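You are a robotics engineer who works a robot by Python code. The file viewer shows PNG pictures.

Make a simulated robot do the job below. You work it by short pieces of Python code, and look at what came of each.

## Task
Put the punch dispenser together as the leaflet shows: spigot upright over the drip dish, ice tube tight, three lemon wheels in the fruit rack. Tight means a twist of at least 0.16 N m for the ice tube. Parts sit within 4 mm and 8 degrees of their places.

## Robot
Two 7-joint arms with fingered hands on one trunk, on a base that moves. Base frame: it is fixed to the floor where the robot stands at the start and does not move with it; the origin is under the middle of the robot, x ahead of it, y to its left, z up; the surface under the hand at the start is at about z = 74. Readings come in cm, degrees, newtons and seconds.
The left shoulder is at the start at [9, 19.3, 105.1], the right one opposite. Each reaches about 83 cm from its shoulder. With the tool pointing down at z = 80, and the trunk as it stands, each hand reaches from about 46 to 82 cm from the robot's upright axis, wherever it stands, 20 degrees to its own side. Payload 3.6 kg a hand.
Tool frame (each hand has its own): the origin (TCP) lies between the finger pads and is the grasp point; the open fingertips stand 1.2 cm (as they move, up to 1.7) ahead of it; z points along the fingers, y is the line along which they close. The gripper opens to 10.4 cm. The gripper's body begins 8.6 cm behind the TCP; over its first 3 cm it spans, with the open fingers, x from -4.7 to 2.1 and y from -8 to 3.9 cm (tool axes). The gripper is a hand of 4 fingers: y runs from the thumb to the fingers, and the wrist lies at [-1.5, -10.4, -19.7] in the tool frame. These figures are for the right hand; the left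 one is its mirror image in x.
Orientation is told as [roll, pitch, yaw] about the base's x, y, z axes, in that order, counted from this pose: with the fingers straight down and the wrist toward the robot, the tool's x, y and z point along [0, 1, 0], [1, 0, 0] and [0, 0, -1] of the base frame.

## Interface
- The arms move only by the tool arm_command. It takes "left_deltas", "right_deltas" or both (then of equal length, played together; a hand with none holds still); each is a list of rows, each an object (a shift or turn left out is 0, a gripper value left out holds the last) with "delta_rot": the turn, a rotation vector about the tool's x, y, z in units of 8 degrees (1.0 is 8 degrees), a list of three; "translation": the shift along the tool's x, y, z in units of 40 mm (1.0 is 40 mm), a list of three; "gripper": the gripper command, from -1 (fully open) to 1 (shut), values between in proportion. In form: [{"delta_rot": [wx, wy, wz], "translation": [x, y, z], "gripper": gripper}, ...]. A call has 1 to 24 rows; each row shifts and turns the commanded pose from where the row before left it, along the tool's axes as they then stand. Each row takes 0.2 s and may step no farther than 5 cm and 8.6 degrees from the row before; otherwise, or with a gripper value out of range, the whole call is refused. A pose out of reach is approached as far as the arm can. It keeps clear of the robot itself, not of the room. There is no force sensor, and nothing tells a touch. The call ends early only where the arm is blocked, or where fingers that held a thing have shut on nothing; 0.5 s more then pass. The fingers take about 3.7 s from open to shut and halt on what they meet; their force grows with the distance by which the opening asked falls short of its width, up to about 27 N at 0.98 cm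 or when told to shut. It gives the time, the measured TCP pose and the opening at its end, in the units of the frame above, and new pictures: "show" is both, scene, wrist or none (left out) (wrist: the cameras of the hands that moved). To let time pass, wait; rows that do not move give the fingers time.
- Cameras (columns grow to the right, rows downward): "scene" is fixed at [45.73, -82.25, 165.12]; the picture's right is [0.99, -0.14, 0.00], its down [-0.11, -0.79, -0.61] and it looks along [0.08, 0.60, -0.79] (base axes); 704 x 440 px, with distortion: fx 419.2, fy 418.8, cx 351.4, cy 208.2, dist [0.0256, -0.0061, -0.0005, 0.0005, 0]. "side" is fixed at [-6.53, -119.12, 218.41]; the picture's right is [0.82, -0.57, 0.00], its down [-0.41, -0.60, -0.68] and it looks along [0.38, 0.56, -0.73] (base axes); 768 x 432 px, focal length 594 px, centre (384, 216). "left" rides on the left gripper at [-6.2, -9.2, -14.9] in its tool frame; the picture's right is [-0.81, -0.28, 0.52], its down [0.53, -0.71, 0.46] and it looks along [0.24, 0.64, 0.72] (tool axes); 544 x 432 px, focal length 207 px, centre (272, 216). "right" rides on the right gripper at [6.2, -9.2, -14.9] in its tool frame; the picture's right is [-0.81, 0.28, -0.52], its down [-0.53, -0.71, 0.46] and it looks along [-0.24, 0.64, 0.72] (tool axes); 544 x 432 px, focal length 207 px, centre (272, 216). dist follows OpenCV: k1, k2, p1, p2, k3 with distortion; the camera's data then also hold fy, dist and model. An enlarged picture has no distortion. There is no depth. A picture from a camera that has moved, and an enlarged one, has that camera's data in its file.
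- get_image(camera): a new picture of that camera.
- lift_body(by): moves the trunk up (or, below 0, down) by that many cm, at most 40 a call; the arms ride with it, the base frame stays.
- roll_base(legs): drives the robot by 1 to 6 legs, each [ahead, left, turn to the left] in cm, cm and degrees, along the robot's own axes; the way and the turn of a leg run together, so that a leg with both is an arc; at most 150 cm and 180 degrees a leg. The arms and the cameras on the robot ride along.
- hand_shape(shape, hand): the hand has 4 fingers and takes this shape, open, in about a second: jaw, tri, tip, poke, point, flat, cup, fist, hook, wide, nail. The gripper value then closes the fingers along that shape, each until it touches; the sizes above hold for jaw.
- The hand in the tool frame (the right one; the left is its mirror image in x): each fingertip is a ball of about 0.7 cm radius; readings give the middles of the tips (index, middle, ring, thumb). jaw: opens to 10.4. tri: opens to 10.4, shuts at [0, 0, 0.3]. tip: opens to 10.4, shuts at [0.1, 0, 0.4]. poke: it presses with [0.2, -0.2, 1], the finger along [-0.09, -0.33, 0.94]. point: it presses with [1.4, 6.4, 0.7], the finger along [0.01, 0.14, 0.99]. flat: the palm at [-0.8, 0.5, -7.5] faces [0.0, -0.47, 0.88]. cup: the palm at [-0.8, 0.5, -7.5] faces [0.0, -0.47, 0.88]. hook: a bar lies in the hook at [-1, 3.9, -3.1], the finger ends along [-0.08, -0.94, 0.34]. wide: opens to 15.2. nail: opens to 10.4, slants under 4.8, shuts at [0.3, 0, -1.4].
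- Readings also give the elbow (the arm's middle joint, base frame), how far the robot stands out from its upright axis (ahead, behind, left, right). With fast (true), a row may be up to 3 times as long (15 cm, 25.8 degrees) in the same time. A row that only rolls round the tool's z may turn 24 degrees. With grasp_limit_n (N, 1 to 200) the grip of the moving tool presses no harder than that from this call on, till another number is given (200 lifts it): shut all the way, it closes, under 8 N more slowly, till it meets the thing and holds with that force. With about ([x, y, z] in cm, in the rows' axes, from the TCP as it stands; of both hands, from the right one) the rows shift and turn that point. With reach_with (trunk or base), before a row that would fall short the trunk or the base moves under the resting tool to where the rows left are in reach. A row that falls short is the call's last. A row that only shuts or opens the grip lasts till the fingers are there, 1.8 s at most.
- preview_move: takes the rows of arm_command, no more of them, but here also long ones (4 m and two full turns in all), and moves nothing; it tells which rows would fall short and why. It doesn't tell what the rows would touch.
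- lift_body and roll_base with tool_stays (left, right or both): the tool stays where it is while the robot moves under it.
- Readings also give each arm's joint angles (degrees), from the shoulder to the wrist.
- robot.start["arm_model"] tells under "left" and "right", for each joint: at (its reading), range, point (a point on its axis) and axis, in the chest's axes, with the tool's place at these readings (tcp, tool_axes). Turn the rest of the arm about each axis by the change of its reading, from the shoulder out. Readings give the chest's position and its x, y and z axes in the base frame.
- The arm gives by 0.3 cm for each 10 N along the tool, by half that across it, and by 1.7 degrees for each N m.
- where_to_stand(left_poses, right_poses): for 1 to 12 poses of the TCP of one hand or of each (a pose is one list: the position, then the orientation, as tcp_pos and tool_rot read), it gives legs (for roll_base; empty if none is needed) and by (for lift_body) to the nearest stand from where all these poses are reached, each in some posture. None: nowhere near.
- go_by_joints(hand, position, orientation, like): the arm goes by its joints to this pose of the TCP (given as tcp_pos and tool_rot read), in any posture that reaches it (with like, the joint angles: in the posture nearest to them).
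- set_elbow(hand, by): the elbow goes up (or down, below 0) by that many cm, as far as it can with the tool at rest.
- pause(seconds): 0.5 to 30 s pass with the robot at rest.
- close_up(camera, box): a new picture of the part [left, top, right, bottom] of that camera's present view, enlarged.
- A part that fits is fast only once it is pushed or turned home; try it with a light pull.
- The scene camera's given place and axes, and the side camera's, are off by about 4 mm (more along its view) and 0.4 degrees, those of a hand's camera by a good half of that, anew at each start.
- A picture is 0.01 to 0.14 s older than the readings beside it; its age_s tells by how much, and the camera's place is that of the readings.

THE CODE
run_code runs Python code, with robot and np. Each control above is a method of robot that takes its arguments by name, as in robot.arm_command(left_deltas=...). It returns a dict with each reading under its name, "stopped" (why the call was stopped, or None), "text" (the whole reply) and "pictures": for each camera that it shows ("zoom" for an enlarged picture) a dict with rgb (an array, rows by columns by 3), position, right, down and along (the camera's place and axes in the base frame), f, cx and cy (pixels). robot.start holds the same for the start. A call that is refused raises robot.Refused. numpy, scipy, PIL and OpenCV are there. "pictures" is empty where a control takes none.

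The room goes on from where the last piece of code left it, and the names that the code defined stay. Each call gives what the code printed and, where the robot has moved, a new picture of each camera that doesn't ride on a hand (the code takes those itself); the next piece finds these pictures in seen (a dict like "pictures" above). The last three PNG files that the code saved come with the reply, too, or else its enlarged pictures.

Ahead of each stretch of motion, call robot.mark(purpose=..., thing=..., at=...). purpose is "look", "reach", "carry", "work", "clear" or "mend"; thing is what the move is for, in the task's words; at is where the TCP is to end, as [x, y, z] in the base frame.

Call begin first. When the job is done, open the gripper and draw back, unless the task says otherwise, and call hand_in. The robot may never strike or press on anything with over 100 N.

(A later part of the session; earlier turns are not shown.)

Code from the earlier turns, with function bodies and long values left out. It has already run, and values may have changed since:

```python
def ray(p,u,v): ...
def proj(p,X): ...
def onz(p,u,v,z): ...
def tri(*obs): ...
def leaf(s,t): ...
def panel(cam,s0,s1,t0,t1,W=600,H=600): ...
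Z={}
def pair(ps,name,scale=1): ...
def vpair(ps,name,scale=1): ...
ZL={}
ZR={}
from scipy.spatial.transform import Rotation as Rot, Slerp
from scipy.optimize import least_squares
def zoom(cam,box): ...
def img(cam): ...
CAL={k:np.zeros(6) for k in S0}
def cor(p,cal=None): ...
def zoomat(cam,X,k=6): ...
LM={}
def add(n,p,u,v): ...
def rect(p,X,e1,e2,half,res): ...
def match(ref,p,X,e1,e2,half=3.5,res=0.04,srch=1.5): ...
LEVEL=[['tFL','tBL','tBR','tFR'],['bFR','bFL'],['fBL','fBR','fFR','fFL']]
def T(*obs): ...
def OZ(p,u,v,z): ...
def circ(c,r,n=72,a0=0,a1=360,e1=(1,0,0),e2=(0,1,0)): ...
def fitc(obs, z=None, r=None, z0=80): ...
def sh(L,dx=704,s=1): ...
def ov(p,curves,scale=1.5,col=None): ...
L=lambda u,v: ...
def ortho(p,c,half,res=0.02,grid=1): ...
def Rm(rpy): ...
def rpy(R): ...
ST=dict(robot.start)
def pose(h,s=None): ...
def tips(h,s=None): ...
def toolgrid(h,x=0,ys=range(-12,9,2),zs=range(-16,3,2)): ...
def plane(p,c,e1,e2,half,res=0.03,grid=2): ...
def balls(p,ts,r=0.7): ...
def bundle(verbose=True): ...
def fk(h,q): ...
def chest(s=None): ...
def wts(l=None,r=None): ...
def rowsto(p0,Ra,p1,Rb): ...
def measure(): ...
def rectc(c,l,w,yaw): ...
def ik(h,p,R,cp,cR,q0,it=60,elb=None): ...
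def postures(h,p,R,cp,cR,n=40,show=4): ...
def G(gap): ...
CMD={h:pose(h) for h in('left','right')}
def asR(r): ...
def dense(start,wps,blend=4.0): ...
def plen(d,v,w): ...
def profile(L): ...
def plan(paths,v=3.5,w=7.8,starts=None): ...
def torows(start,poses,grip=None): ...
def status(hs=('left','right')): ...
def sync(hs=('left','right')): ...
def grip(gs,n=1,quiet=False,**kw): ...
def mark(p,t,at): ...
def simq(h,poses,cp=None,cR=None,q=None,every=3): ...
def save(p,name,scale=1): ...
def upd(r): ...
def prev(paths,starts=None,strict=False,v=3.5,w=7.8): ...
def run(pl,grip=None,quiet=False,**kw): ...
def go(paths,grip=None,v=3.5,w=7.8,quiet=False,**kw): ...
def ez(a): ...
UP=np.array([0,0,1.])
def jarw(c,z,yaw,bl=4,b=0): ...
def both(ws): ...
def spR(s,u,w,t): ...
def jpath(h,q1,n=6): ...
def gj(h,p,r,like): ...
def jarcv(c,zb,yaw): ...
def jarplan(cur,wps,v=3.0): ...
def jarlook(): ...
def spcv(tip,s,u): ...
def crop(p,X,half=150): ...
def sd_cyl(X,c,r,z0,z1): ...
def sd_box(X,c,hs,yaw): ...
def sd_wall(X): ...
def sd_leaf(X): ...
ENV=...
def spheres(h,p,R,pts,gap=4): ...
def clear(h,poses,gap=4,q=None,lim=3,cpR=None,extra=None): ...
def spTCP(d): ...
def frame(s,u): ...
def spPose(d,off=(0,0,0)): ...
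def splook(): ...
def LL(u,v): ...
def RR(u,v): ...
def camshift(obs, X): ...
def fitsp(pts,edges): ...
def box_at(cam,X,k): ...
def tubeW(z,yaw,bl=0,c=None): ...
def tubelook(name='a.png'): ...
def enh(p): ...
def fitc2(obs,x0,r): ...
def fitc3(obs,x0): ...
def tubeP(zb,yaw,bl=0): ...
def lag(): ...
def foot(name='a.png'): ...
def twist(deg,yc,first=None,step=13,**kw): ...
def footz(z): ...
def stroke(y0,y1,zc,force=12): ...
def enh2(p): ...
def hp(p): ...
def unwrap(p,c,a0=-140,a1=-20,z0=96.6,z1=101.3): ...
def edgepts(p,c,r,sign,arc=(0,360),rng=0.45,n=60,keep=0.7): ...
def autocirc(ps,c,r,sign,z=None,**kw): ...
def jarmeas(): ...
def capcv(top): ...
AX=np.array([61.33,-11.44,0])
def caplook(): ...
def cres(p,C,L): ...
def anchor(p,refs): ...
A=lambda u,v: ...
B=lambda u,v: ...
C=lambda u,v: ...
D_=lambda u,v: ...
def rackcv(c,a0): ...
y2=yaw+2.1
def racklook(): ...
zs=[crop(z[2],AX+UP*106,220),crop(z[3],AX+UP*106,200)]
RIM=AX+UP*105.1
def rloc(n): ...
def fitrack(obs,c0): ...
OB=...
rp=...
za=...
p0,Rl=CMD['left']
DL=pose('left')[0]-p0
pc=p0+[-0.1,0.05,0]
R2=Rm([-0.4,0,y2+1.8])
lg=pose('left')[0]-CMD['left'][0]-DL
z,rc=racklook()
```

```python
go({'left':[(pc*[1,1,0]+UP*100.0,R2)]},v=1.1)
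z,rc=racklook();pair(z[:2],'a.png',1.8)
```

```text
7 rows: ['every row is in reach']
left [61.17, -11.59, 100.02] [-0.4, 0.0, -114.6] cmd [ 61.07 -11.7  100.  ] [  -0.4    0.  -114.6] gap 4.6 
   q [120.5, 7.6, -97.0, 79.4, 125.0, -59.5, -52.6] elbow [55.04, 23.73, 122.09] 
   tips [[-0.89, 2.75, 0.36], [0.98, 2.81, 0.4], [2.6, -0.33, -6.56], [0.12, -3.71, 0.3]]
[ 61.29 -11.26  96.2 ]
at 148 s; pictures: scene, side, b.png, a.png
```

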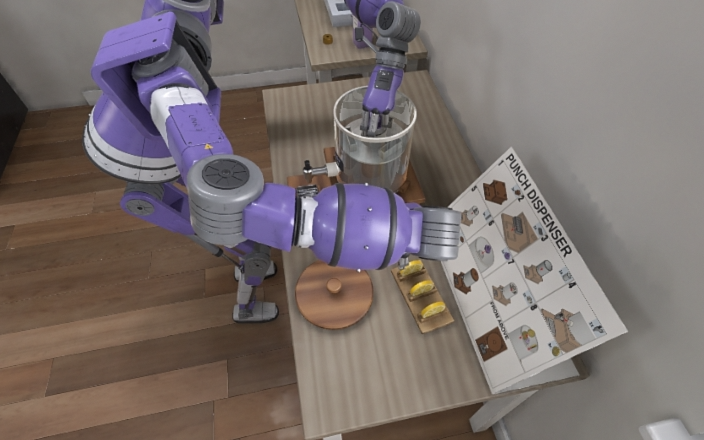

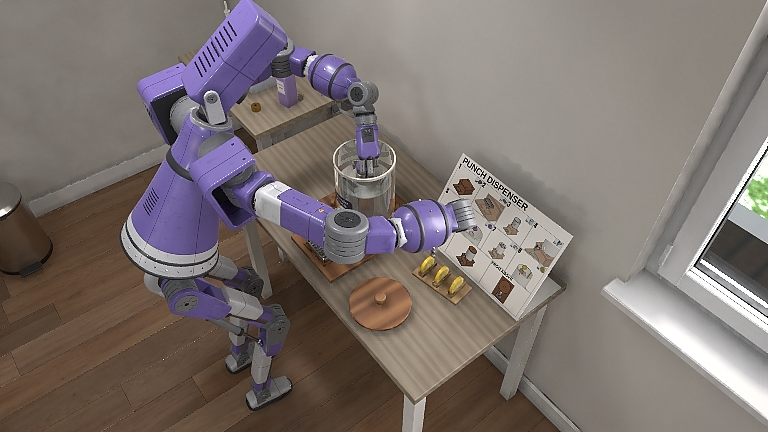

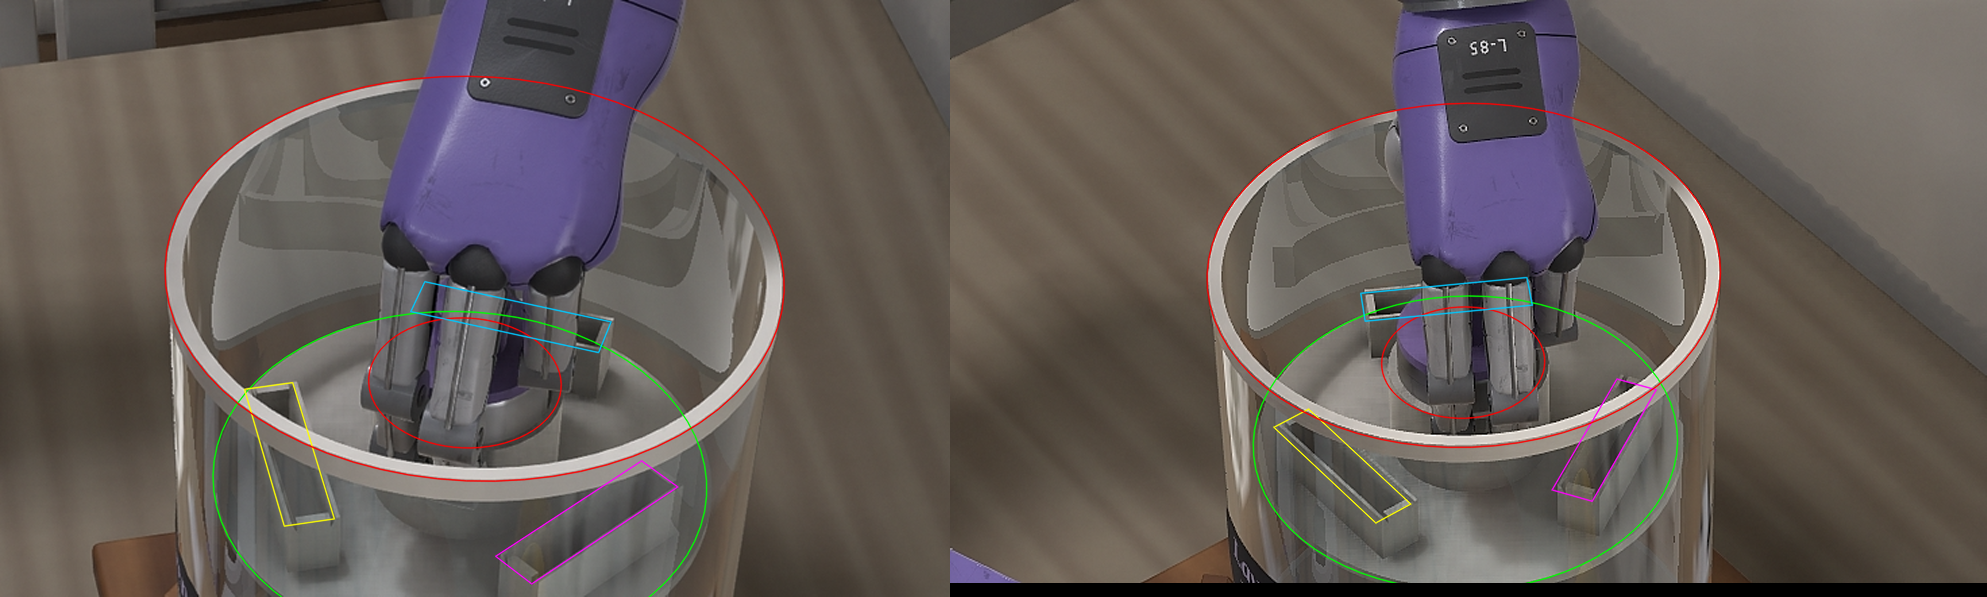

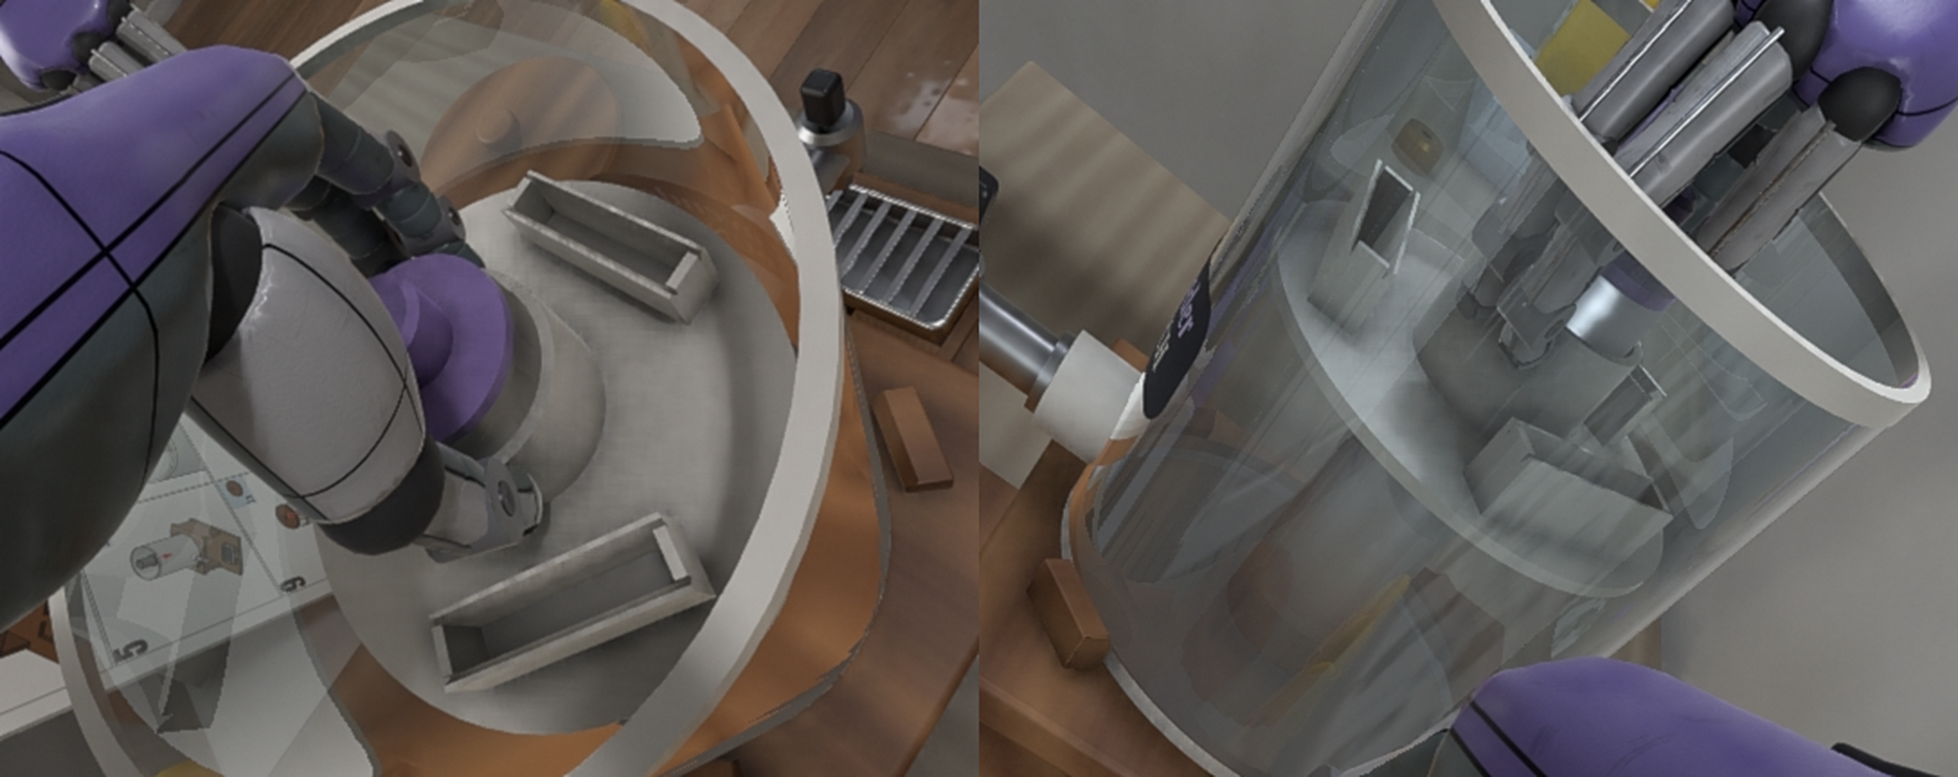

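```python
p0,Rl=CMD['left']
run({'left':[(p0-UP*0.2,Rl)]*2},quiet=True);print(pose('left')[0]-CMD['left'][0])
OBS=np.array([56,25.5,108.]);mark('clear','fruit rack',OBS)
grip({'left':G(7.2)},quiet=True)
pl=prev({'left':[(p0+UP*10,Rl,2.5),(OBS,[0,0,-90])]},strict=True);clear('left',pl['left'],7.2);run(pl)
RV=[zoomat('scene',AX+UP*101,6),zoomat('side',AX+UP*101,6),zoomat('right',AX+UP*99,3.6)]
mark('reach','lemon wheel',[69,-46.7,80])
upd(robot.roll_base(legs=[[2,-16,0]]));print(ST['robot x, y, heading'],ST['chest position'])
upd(robot.hand_shape(shape='tip',hand='right'));sync();status()
RV.append(zoomat('left',AX+UP*100,3.2))
RV[0]=crop(RV[0],AX+UP*100,200);RV[1]=crop(RV[1],AX+UP*100,160)
pair([ov(RV[0],[],2.4),ov(RV[1],[],3)],'a.png');pair(RV[2:],'b.png',1.8)
LV=zoomat('right',[68,-42,78],3.5);pair([LV],'c.png',2)
```

```text
[0.1  0.1  0.19]
15 rows: ['every row is in reach']
left clear {'jar': (0.9, 'finger', 0), 'tubeIn': (0.7, 'tip', 0)} end q [134.  76. -96. 115. 128. -75. -52.] elb [ 34.  52. 123.]
left [55.99, 25.51, 108.11] [0.2, 0.0, -90.2] cmd [ 56.   25.5 108. ] [  0.   0. -90.] gap 7.32 
   q [131.9, 76.1, -93.6, 114.9, 127.4, -75.7, -52.1] elbow [33.67, 51.81, 122.59] 
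   tips [[-0.85, 4.3, 0.4], [0.75, 4.32, 0.37], [2.51, -0.69, -5.57], [0.0, -4.39, 0.28]]
[19.16, -13.1, -0.1] [23.83, -13.17, 120.7]
left [57.96, 9.58, 108.13] [0.2, 0.1, -90.2] cmd [ 57.96   9.58 108.13] [  0.2   0.1 -90.2] gap 7.32 
   q [131.9, 75.9, -93.6, 114.8, 127.4, -75.7, -52.0] elbow [35.72, 35.41, 122.53] 
   tips [[-0.85, 4.3, 0.4], [0.75, 4.32, 0.37], [2.51, -0.69, -5.57], [0.0, -4.39, 0.28]]
right [62.84, -57.05, 95.98] [-0.1, -0.1, 90.0] cmd [ 62.84 -57.05  95.98] [-0.1 -0.1 90. ] gap 9.82 
   q [129.1, 74.7, -116.7, 70.5, 135.0, -84.2, -101.5] elbow [36.39, -61.68, 121.28] 
   tips [[0.14, 5.84, 0.14], [-0.87, -0.41, -4.49], [-2.53, -0.73, -5.58], [-0.02, -5.85, 0.23]]
at 157 s; pictures: scene, side, a.png, b.png, c.png
```

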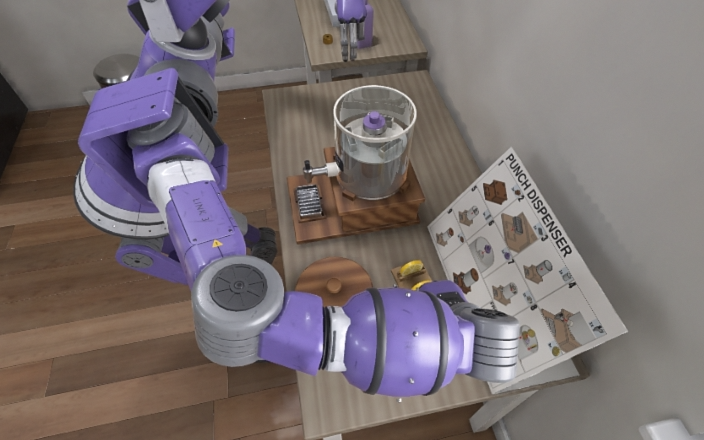

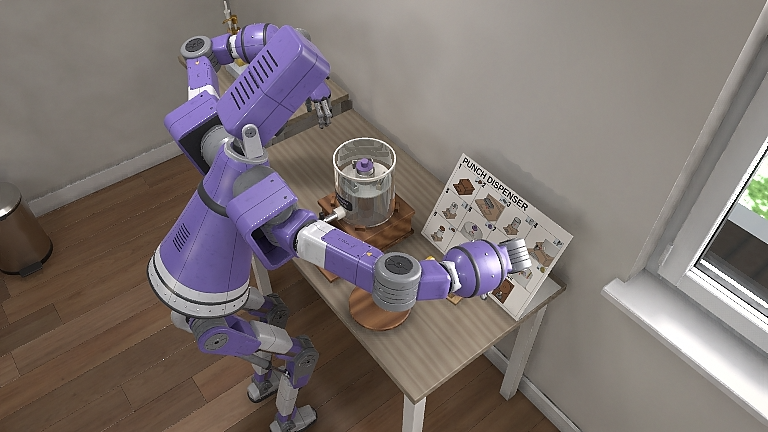

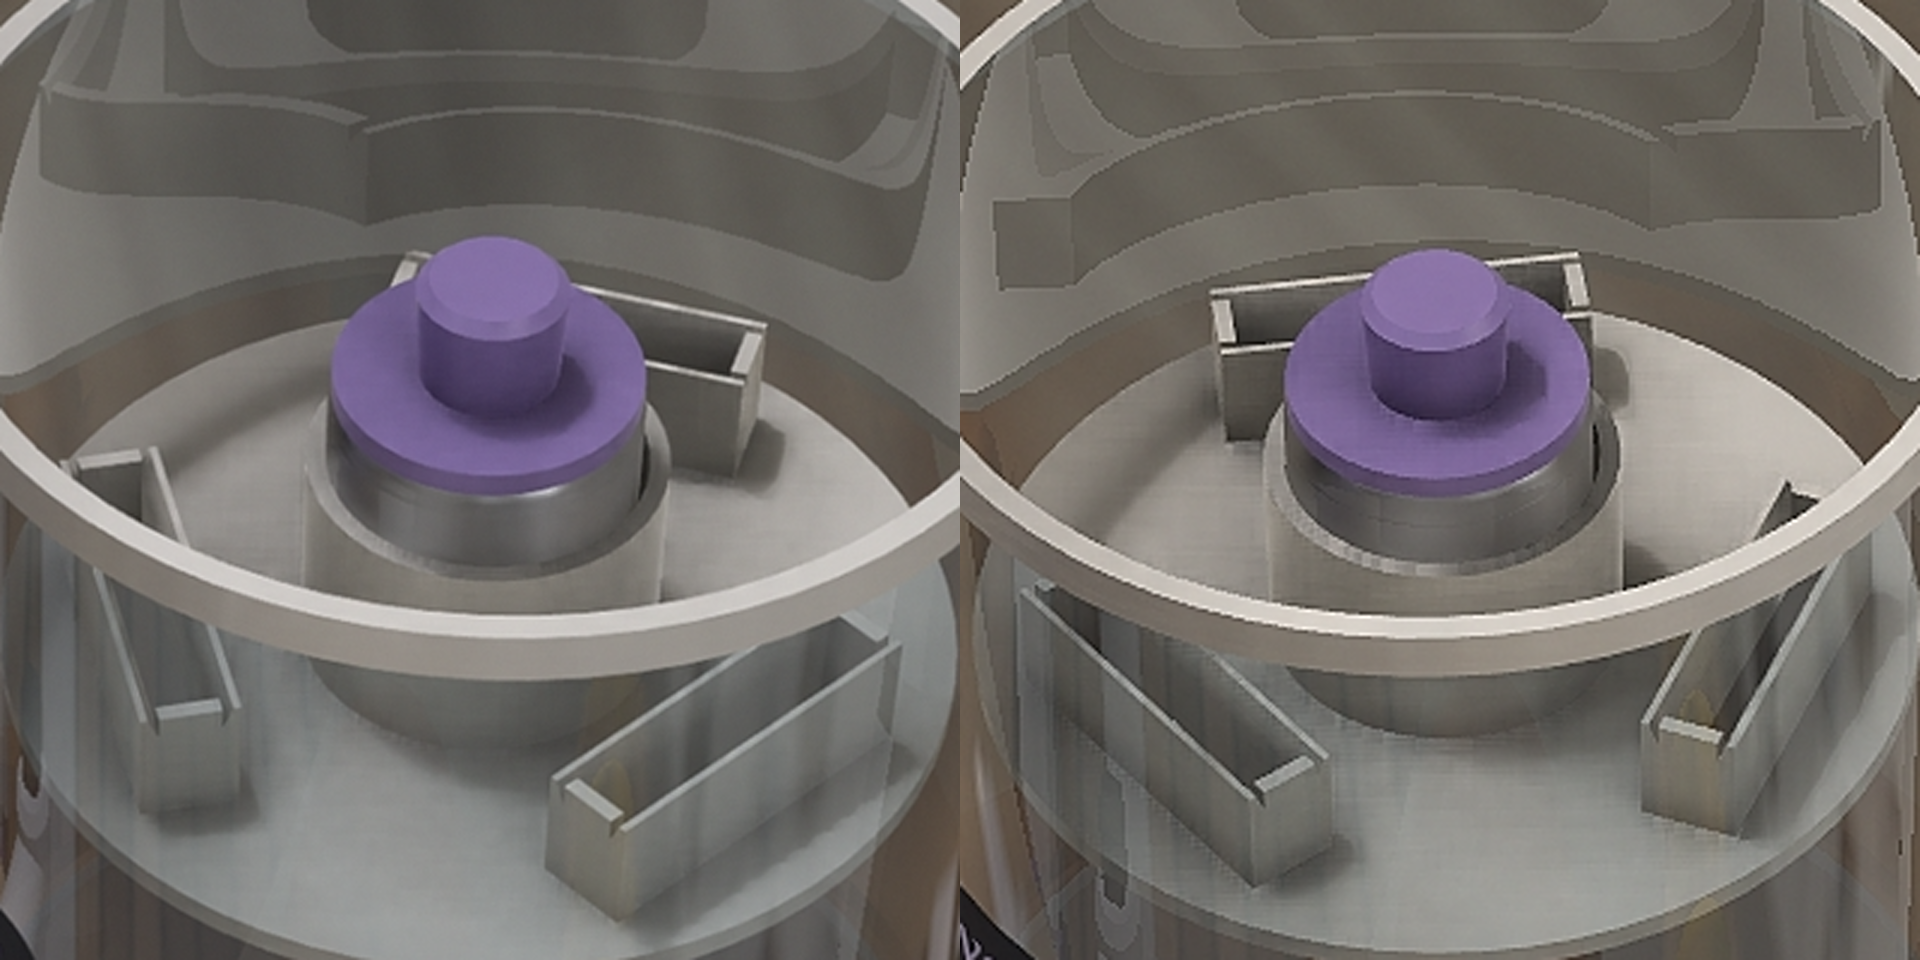

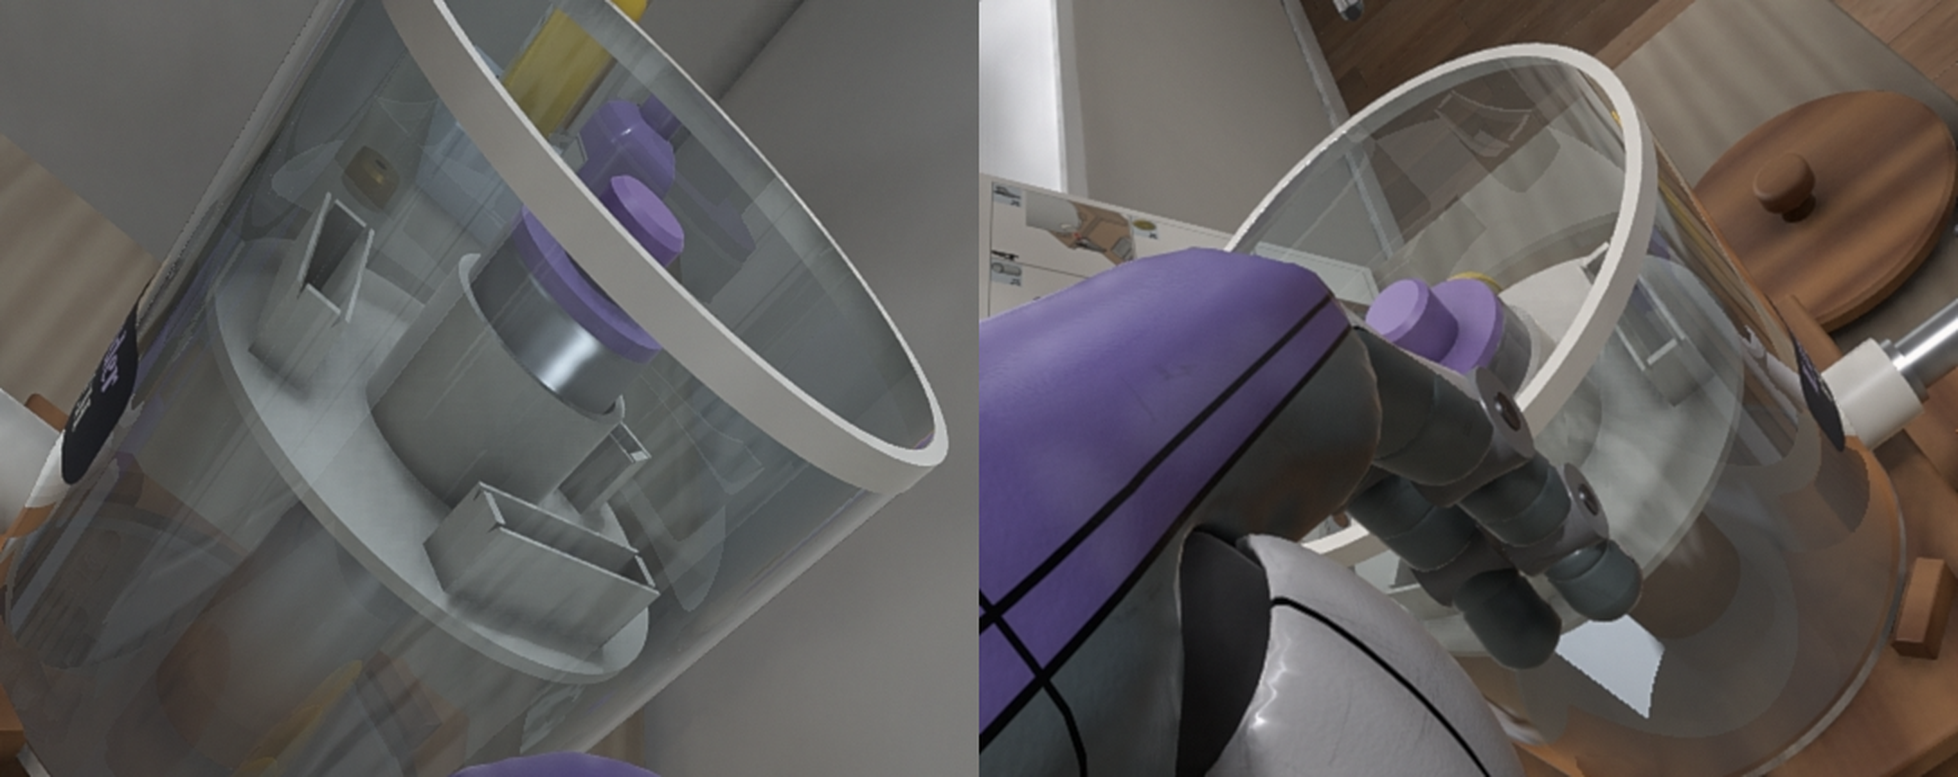

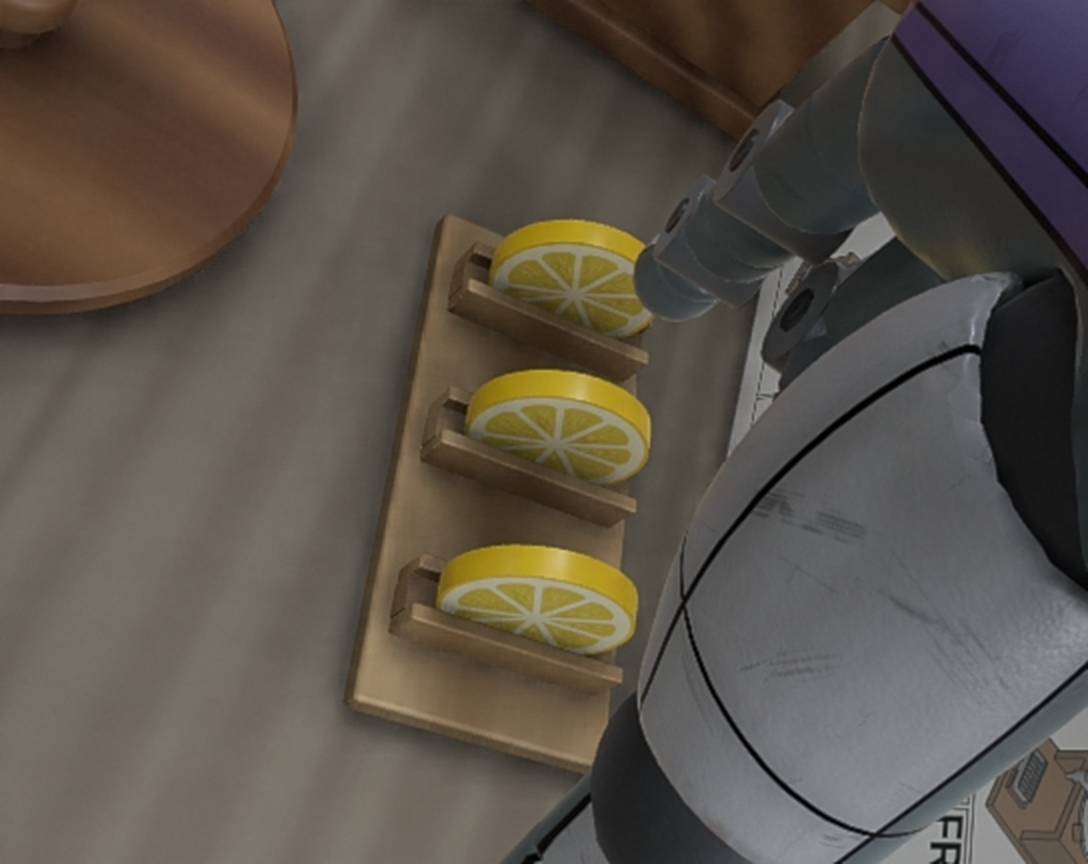

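```python
OB=[(RV[0],0,2.4,dict(Aol=(60,461),Ail=(156,447),Aor=(140,722),Air=(240,707),Cif=(551,778),Cof=(626,832),Cob=(902,643),Bob=(768,324),Bib=(742,384),Bof=(413,252))),
 (RV[1],960,3,dict(Aol=(1020,592),Aor=(1247,799),Air=(1329,756),Cif=(1641,722),Cof=(1738,748),Cib=(1785,481),Bof=(1210,291),Bif=(1219,354),Bob=(1579,254),Bib=(1592,316))),
 (RV[2],0,1.8,dict(Aol=(329,193),Ail=(375,231),Aor=(297,287),Air=(348,322),Cif=(481,483),Cof=(498,527),Cib=(640,552),Cob=(657,591)))]
x2=fitrack(OB[:2],AX+UP*96.5);x3=fitrack(OB,AX+UP*96.5)
print('knob',T((RV[0],493/2.4,280/2.4),(RV[1],(1436-960)/3,291/3)))
LN=ez(102.6);LT=ez(12.6)
LF=[T((LV,u/2,v/2),(Z['lemons'][0],*a),(Z['lemons'][1],b[0]-704,b[1])) for (u,v),a,b in zip([(574,294),(557,447),(537,617)],[(301,107),(355,208),(410,317)],[(1012,145),(1085,195),(1159,249)])]
LBk=[T((ZL['lem'],533/1.5,345/1.5),(ZR['lem'],(1092-816)/1.5,243/1.5)),T((ZL['lem'],713/1.5,185/1.5),(ZR['lem'],(1241-816)/1.5,303/1.5))]
def lemcv(c,n,r=2.6,t=1.0):
    e1=np.cross(n,UP);e1/=np.linalg.norm(e1);e2=np.cross(e1,n)
    return [circ(c-n*t/2,r,e1=e1,e2=e2),circ(c+n*t/2,r,e1=e1,e2=e2),[c-n*t/2],[c+n*t/2],[c-n*t/2]]
LEM=[f+0.5*LN for f in LF]
cv=sum([lemcv(c,LN) for c in LEM],[])
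pair([ov(crop(p,LEM[1],h),cv,320/h) for p,h in((LV,140),(Z['lemons'][0],170),(Z['lemons'][1],130))],'a.png');pair([ov(p,cv,1.7) for p in(ZL['lem'],ZR['lem'])],'b.png')
```

```text
rack [ 61.42 -11.39  96.47  -0.34   0.12   4.13   1.  ] off [0.09 0.05] 0.025
rack [ 61.39 -11.55  96.64  -0.4    0.17   4.31   1.  ] off [ 0.06 -0.11] 0.084
[ 61.3  -11.53 104.2 ] [0.03 0.03]
knob [ 61.3  -11.53 104.2 ]
[ 66.82 -37.21  78.34] [0.35 0.18 0.22]
[ 68.05 -42.64  78.41] [0.33 0.16 0.2 ]
[ 69.   -48.21  78.84] [0.39 0.14 0.27]
[ 66.73 -36.21  77.8 ] [0.1 0.1]
[ 67.96 -41.56  78.04] [0.07 0.07]
at 157 s; pictures: a.png, b.png
```

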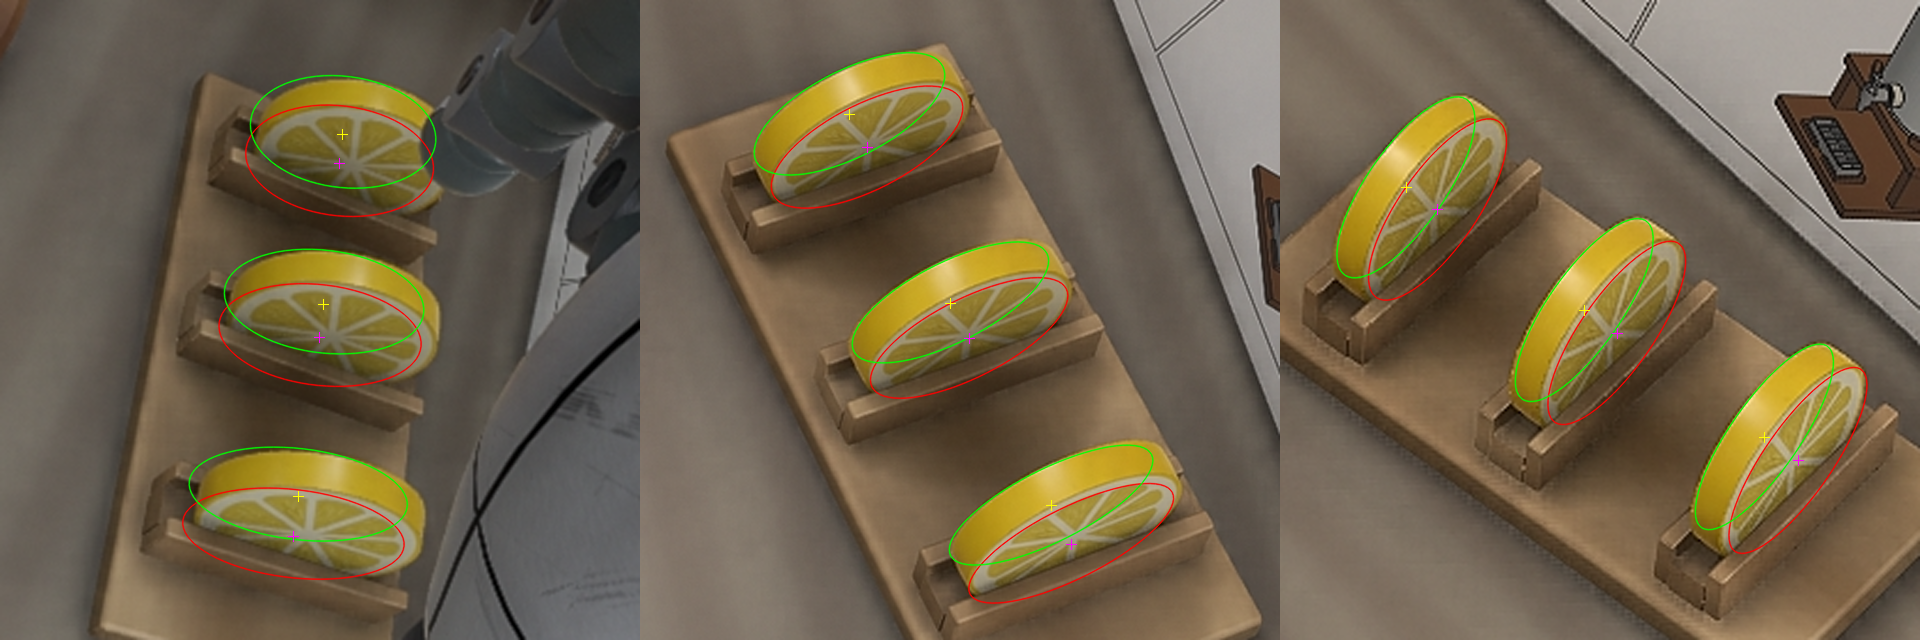

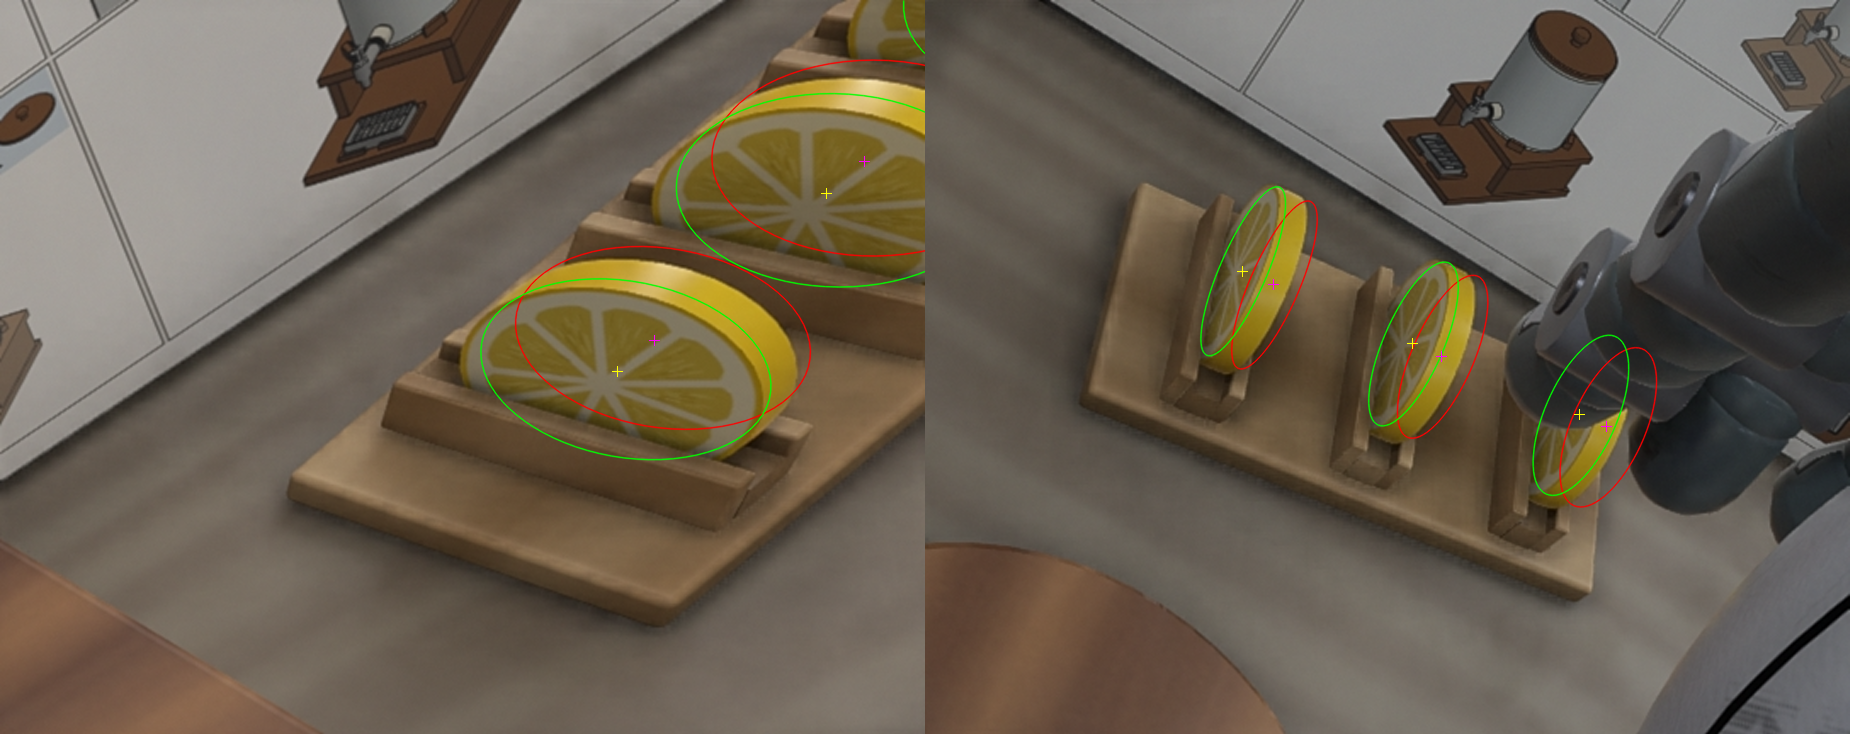

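```python
CAL_old={k:v.copy() for k,v in CAL.items()}
for p,dx,s,d in OB:
    for n,(u,v) in d.items(): add('j'+n,p,(u-dx)/s,v/s)
add('jknob',RV[0],493/2.4,280/2.4);add('jknob',RV[1],(1436-960)/3,291/3);add('jknob',RV[2],648/1.8,207/1.8);add('jknob',RV[3],(1395-979)/1.8,305/1.8)
HB=[(z_,dx,s,d) for z_,dx,s,d in[(za[0],0,1.8,dict(Aor=(532,174),Aol=(704,249),Bof=(695,589),Bob=(444,690))),(za[1],979,1.8,dict(Aor=(1370,92),Cif=(1563,359),Cob=(1736,518))),(za[2],0,2.2,dict(Aol=(120,229),Aor=(177,451),Cif=(551,509),Cob=(881,401),Bob=(773,126))),(za[3],968,2.42,dict(Aol=(1104,405),Aor=(1284,583),Cif=(1616,525),Cob=(1822,352),Bof=(1278,165)))]]
cs_=[crop(Z['lemons'][0],LEM[1],170),crop(Z['lemons'][1],LEM[1],130)]
for i,((u,v),a,b) in enumerate(zip([(574,294),(557,447),(537,617)],[(868,146),(968,337),(1073,537)],[(1437,210),(1610,333),(1793,458)])):
    add(f'LF{i}',LV,u/2,v/2);add(f'LF{i}',cs_[0],(a[0]-640)*170/320,a[1]*170/320);add(f'LF{i}',cs_[1],(b[0]-1280)*130/320,b[1]*130/320)
add('brdFL',LV,444/2,213/2);add('brdFL',cs_[0],(667-640)*170/320,133*170/320);add('brdFL',ZL['lem'],661/1.7,610/1.7);add('brdFL',ZR['lem'],(1080-925)/1.7,394/1.7)
LEVEL.append([n for n in LM if n[0]=='j' and len(n)==4 and len(LM[n])>1])
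P=bundle(False)
for n in ['tFL','tBR','capt','jknob','jAor','jCob','LF0','LF1','LF2','brdFL']: print(n,P[n],np.array(tri(*[(cor(p),u,v) for p,u,v in LM[n]])[1]))
x3=fitrack(OB,AX+UP*96.5)
LBk=[T((ZL['lem'],533/1.5,340/1.5),(ZR['lem'],(1092-816)/1.5,243/1.5)),T((ZL['lem'],713/1.5,185/1.5),(ZR['lem'],(1241-816)/1.5,303/1.5))]
```

```text
83.2506134841298 {'scene': array([ 0.13,  0.35, -0.06,  0.1 ,  0.33,  0.08]), 'right': array([-0.21,  0.07, -0.39,  0.02,  0.39,  0.13]), 'left': array([-0.11, -0.09,  0.33,  0.2 , -0.15, -0.07]), 'side': array([ 0.02, -0.11, -0.62, -0.1 ,  0.21, -0.06])}
tFL [50.16 -0.86 84.96] [0.21 0.14 0.11 0.04 0.06]
tBR [ 72.93 -21.64  84.98] [0.07 0.09 0.06 0.18 0.05]
capt [56.91 35.14 77.15] [0.06 0.13 0.03 0.08]
jknob [ 61.29 -11.44 104.2 ] [0.04 0.09 0.05 0.18]
jAor [ 55.4  -14.95  99.01] [0.07 0.01 0.08]
jCob [ 67.53 -14.83  99.02] [0.01 0.01]
LF0 [ 66.96 -37.02  78.41] [0.05 0.01 0.05]
LF1 [ 68.25 -42.23  78.14] [0.08 0.06 0.05]
LF2 [ 69.28 -47.74  78.58] [0.05 0.02 0.03]
brdFL [ 62.68 -34.19  75.08] [0.08 0.04 0.08 0.16]
rack [ 61.44 -11.4   96.61  -0.09  -0.04   4.24   1.  ] off [0.11 0.04] 0.041
[ 66.84 -36.09  77.95] [0.03 0.03]
[ 68.05 -41.39  78.15] [0.05 0.05]
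at 157 s; pictures: none, as the robot has not moved
```

```python
tt,rr=None,autocirc([zoomat('scene',AX+UP*103,5.5),zoomat('side',AX+UP*103,6)],AX+UP*105.1,8.58,1,rng=0.35,keep=1)
LEM=[np.array([66.88,-36.55,78.08]),np.array([68.15,-41.8,78.1]),np.array([69.25,-47.15,78.15])];LR=2.65;LTH=0.92
ENV['lem']=lambda X:sd_box(X,LEM[1],[2.7,6,2.7],12.6)
mark('reach','lemon wheel',LEM[2]+UP*2.1)
pl=prev({'right':[(LEM[2]+UP*10,[0,0,102.6],4),(LEM[2]+UP*5,[0,0,102.6])]},strict=True,v=1.8);clear('right',pl['right'],6);run(pl,{'right':G(3.0)})
def lemlook(i):
    z=[zoomat('right',LEM[i]+UP*2,4),zoomat('scene',LEM[i]+UP*2,6),zoomat('side',LEM[i]+UP*2,6)]
    pair([ov(p,lemcv(LEM[i],LN,LR,LTH)+balls(p,tips('right')[[0,3]]),1.2) for p in z],'a.png');return z
z=lemlook(2)
```

```text
['scene', 'side'] [ 61.35 -11.41 105.19   8.56] med 0.01
12 rows: ['every row is in reach']
right clear {'lem': (1.3, 'tip', 11)} end q [ 108.   51. -116.   55.  143.  -74. -116.] elb [ 47. -55. 116.]
right [69.39, -47.19, 83.23] [0.1, 0.0, 102.5] cmd [ 69.25 -47.15  83.15] [  0.    0.  102.6] gap 3.14 
   q [107.4, 50.8, -113.6, 54.5, 141.8, -74.8, -115.2] elbow [47.26, -54.56, 115.56] 
   tips [[0.0, 2.18, 0.39], [-0.88, -0.44, -4.68], [-2.53, -0.74, -5.55], [0.04, -2.36, 0.31]]
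at 160 s; pictures: scene, side, a.png
```

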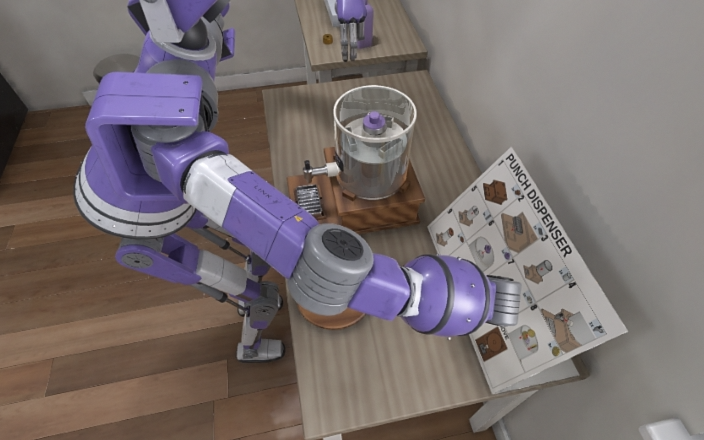

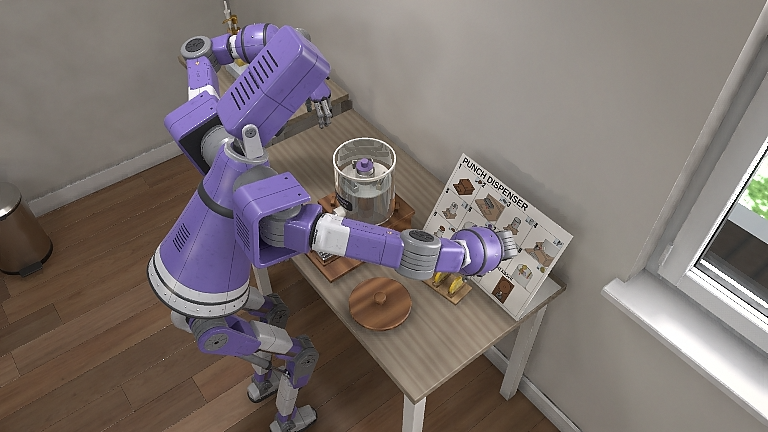

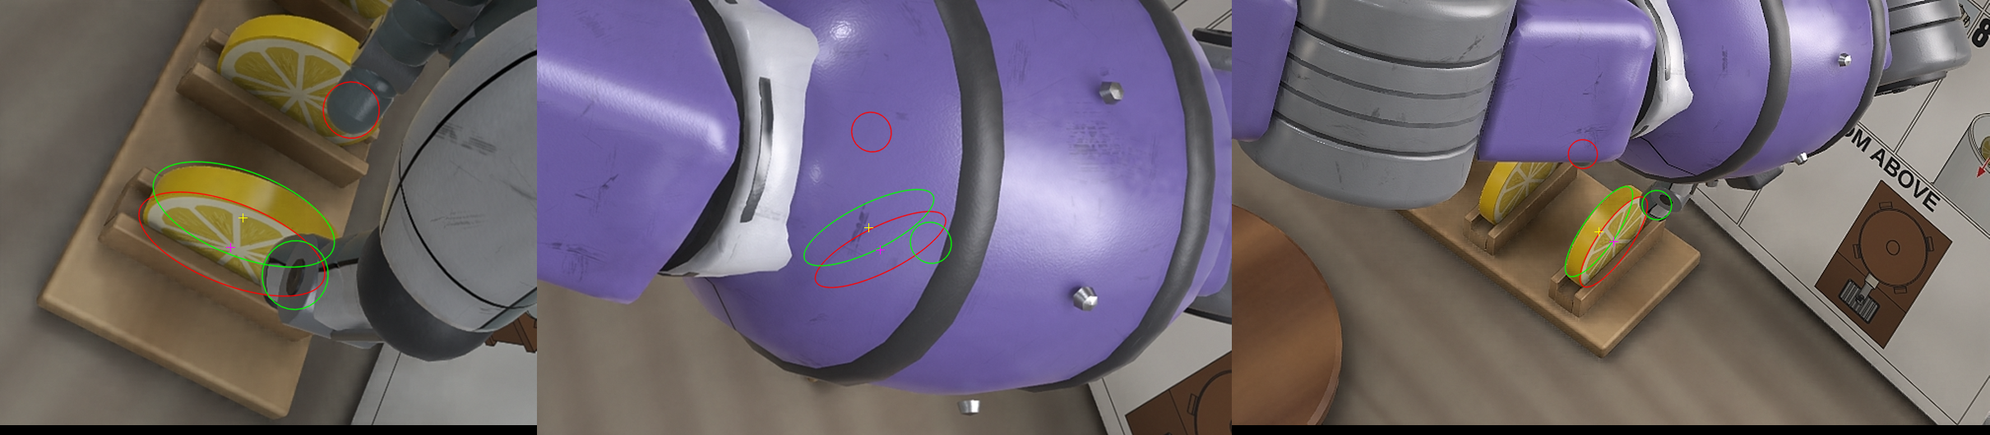

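```python
go({'right':[(LEM[2]+[-0.08,0.05,2.05],[0,0,102.6])]},v=1.5,quiet=True)
grip({'right':1},grasp_limit_n=6)
z=lemlook(2);bxH=box_at('right',LEM[2]+UP*0.5,4);h0=zoom('right',bxH);pair([ov(h0,lemcv(LEM[2],LN,LR,LTH),1.8),ov(h0,[],1.8)],'b.png')
```

```text
4 rows: ['every row is in reach']
right [69.19, -47.21, 80.32] [0.1, 0.0, 102.7] cmd [ 69.17 -47.1   80.2 ] [  0.    0.  102.6] gap 0.61 
   q [102.5, 48.2, -111.9, 49.8, 142.2, -74.2, -118.3] elbow [47.82, -54.13, 113.77] 
   tips [[0.21, 0.89, 0.5], [-0.95, -0.41, -5.19], [-2.48, -0.72, -6.08], [-0.03, -0.98, 0.19]]
at 163 s; pictures: scene, side, a.png, b.png
```

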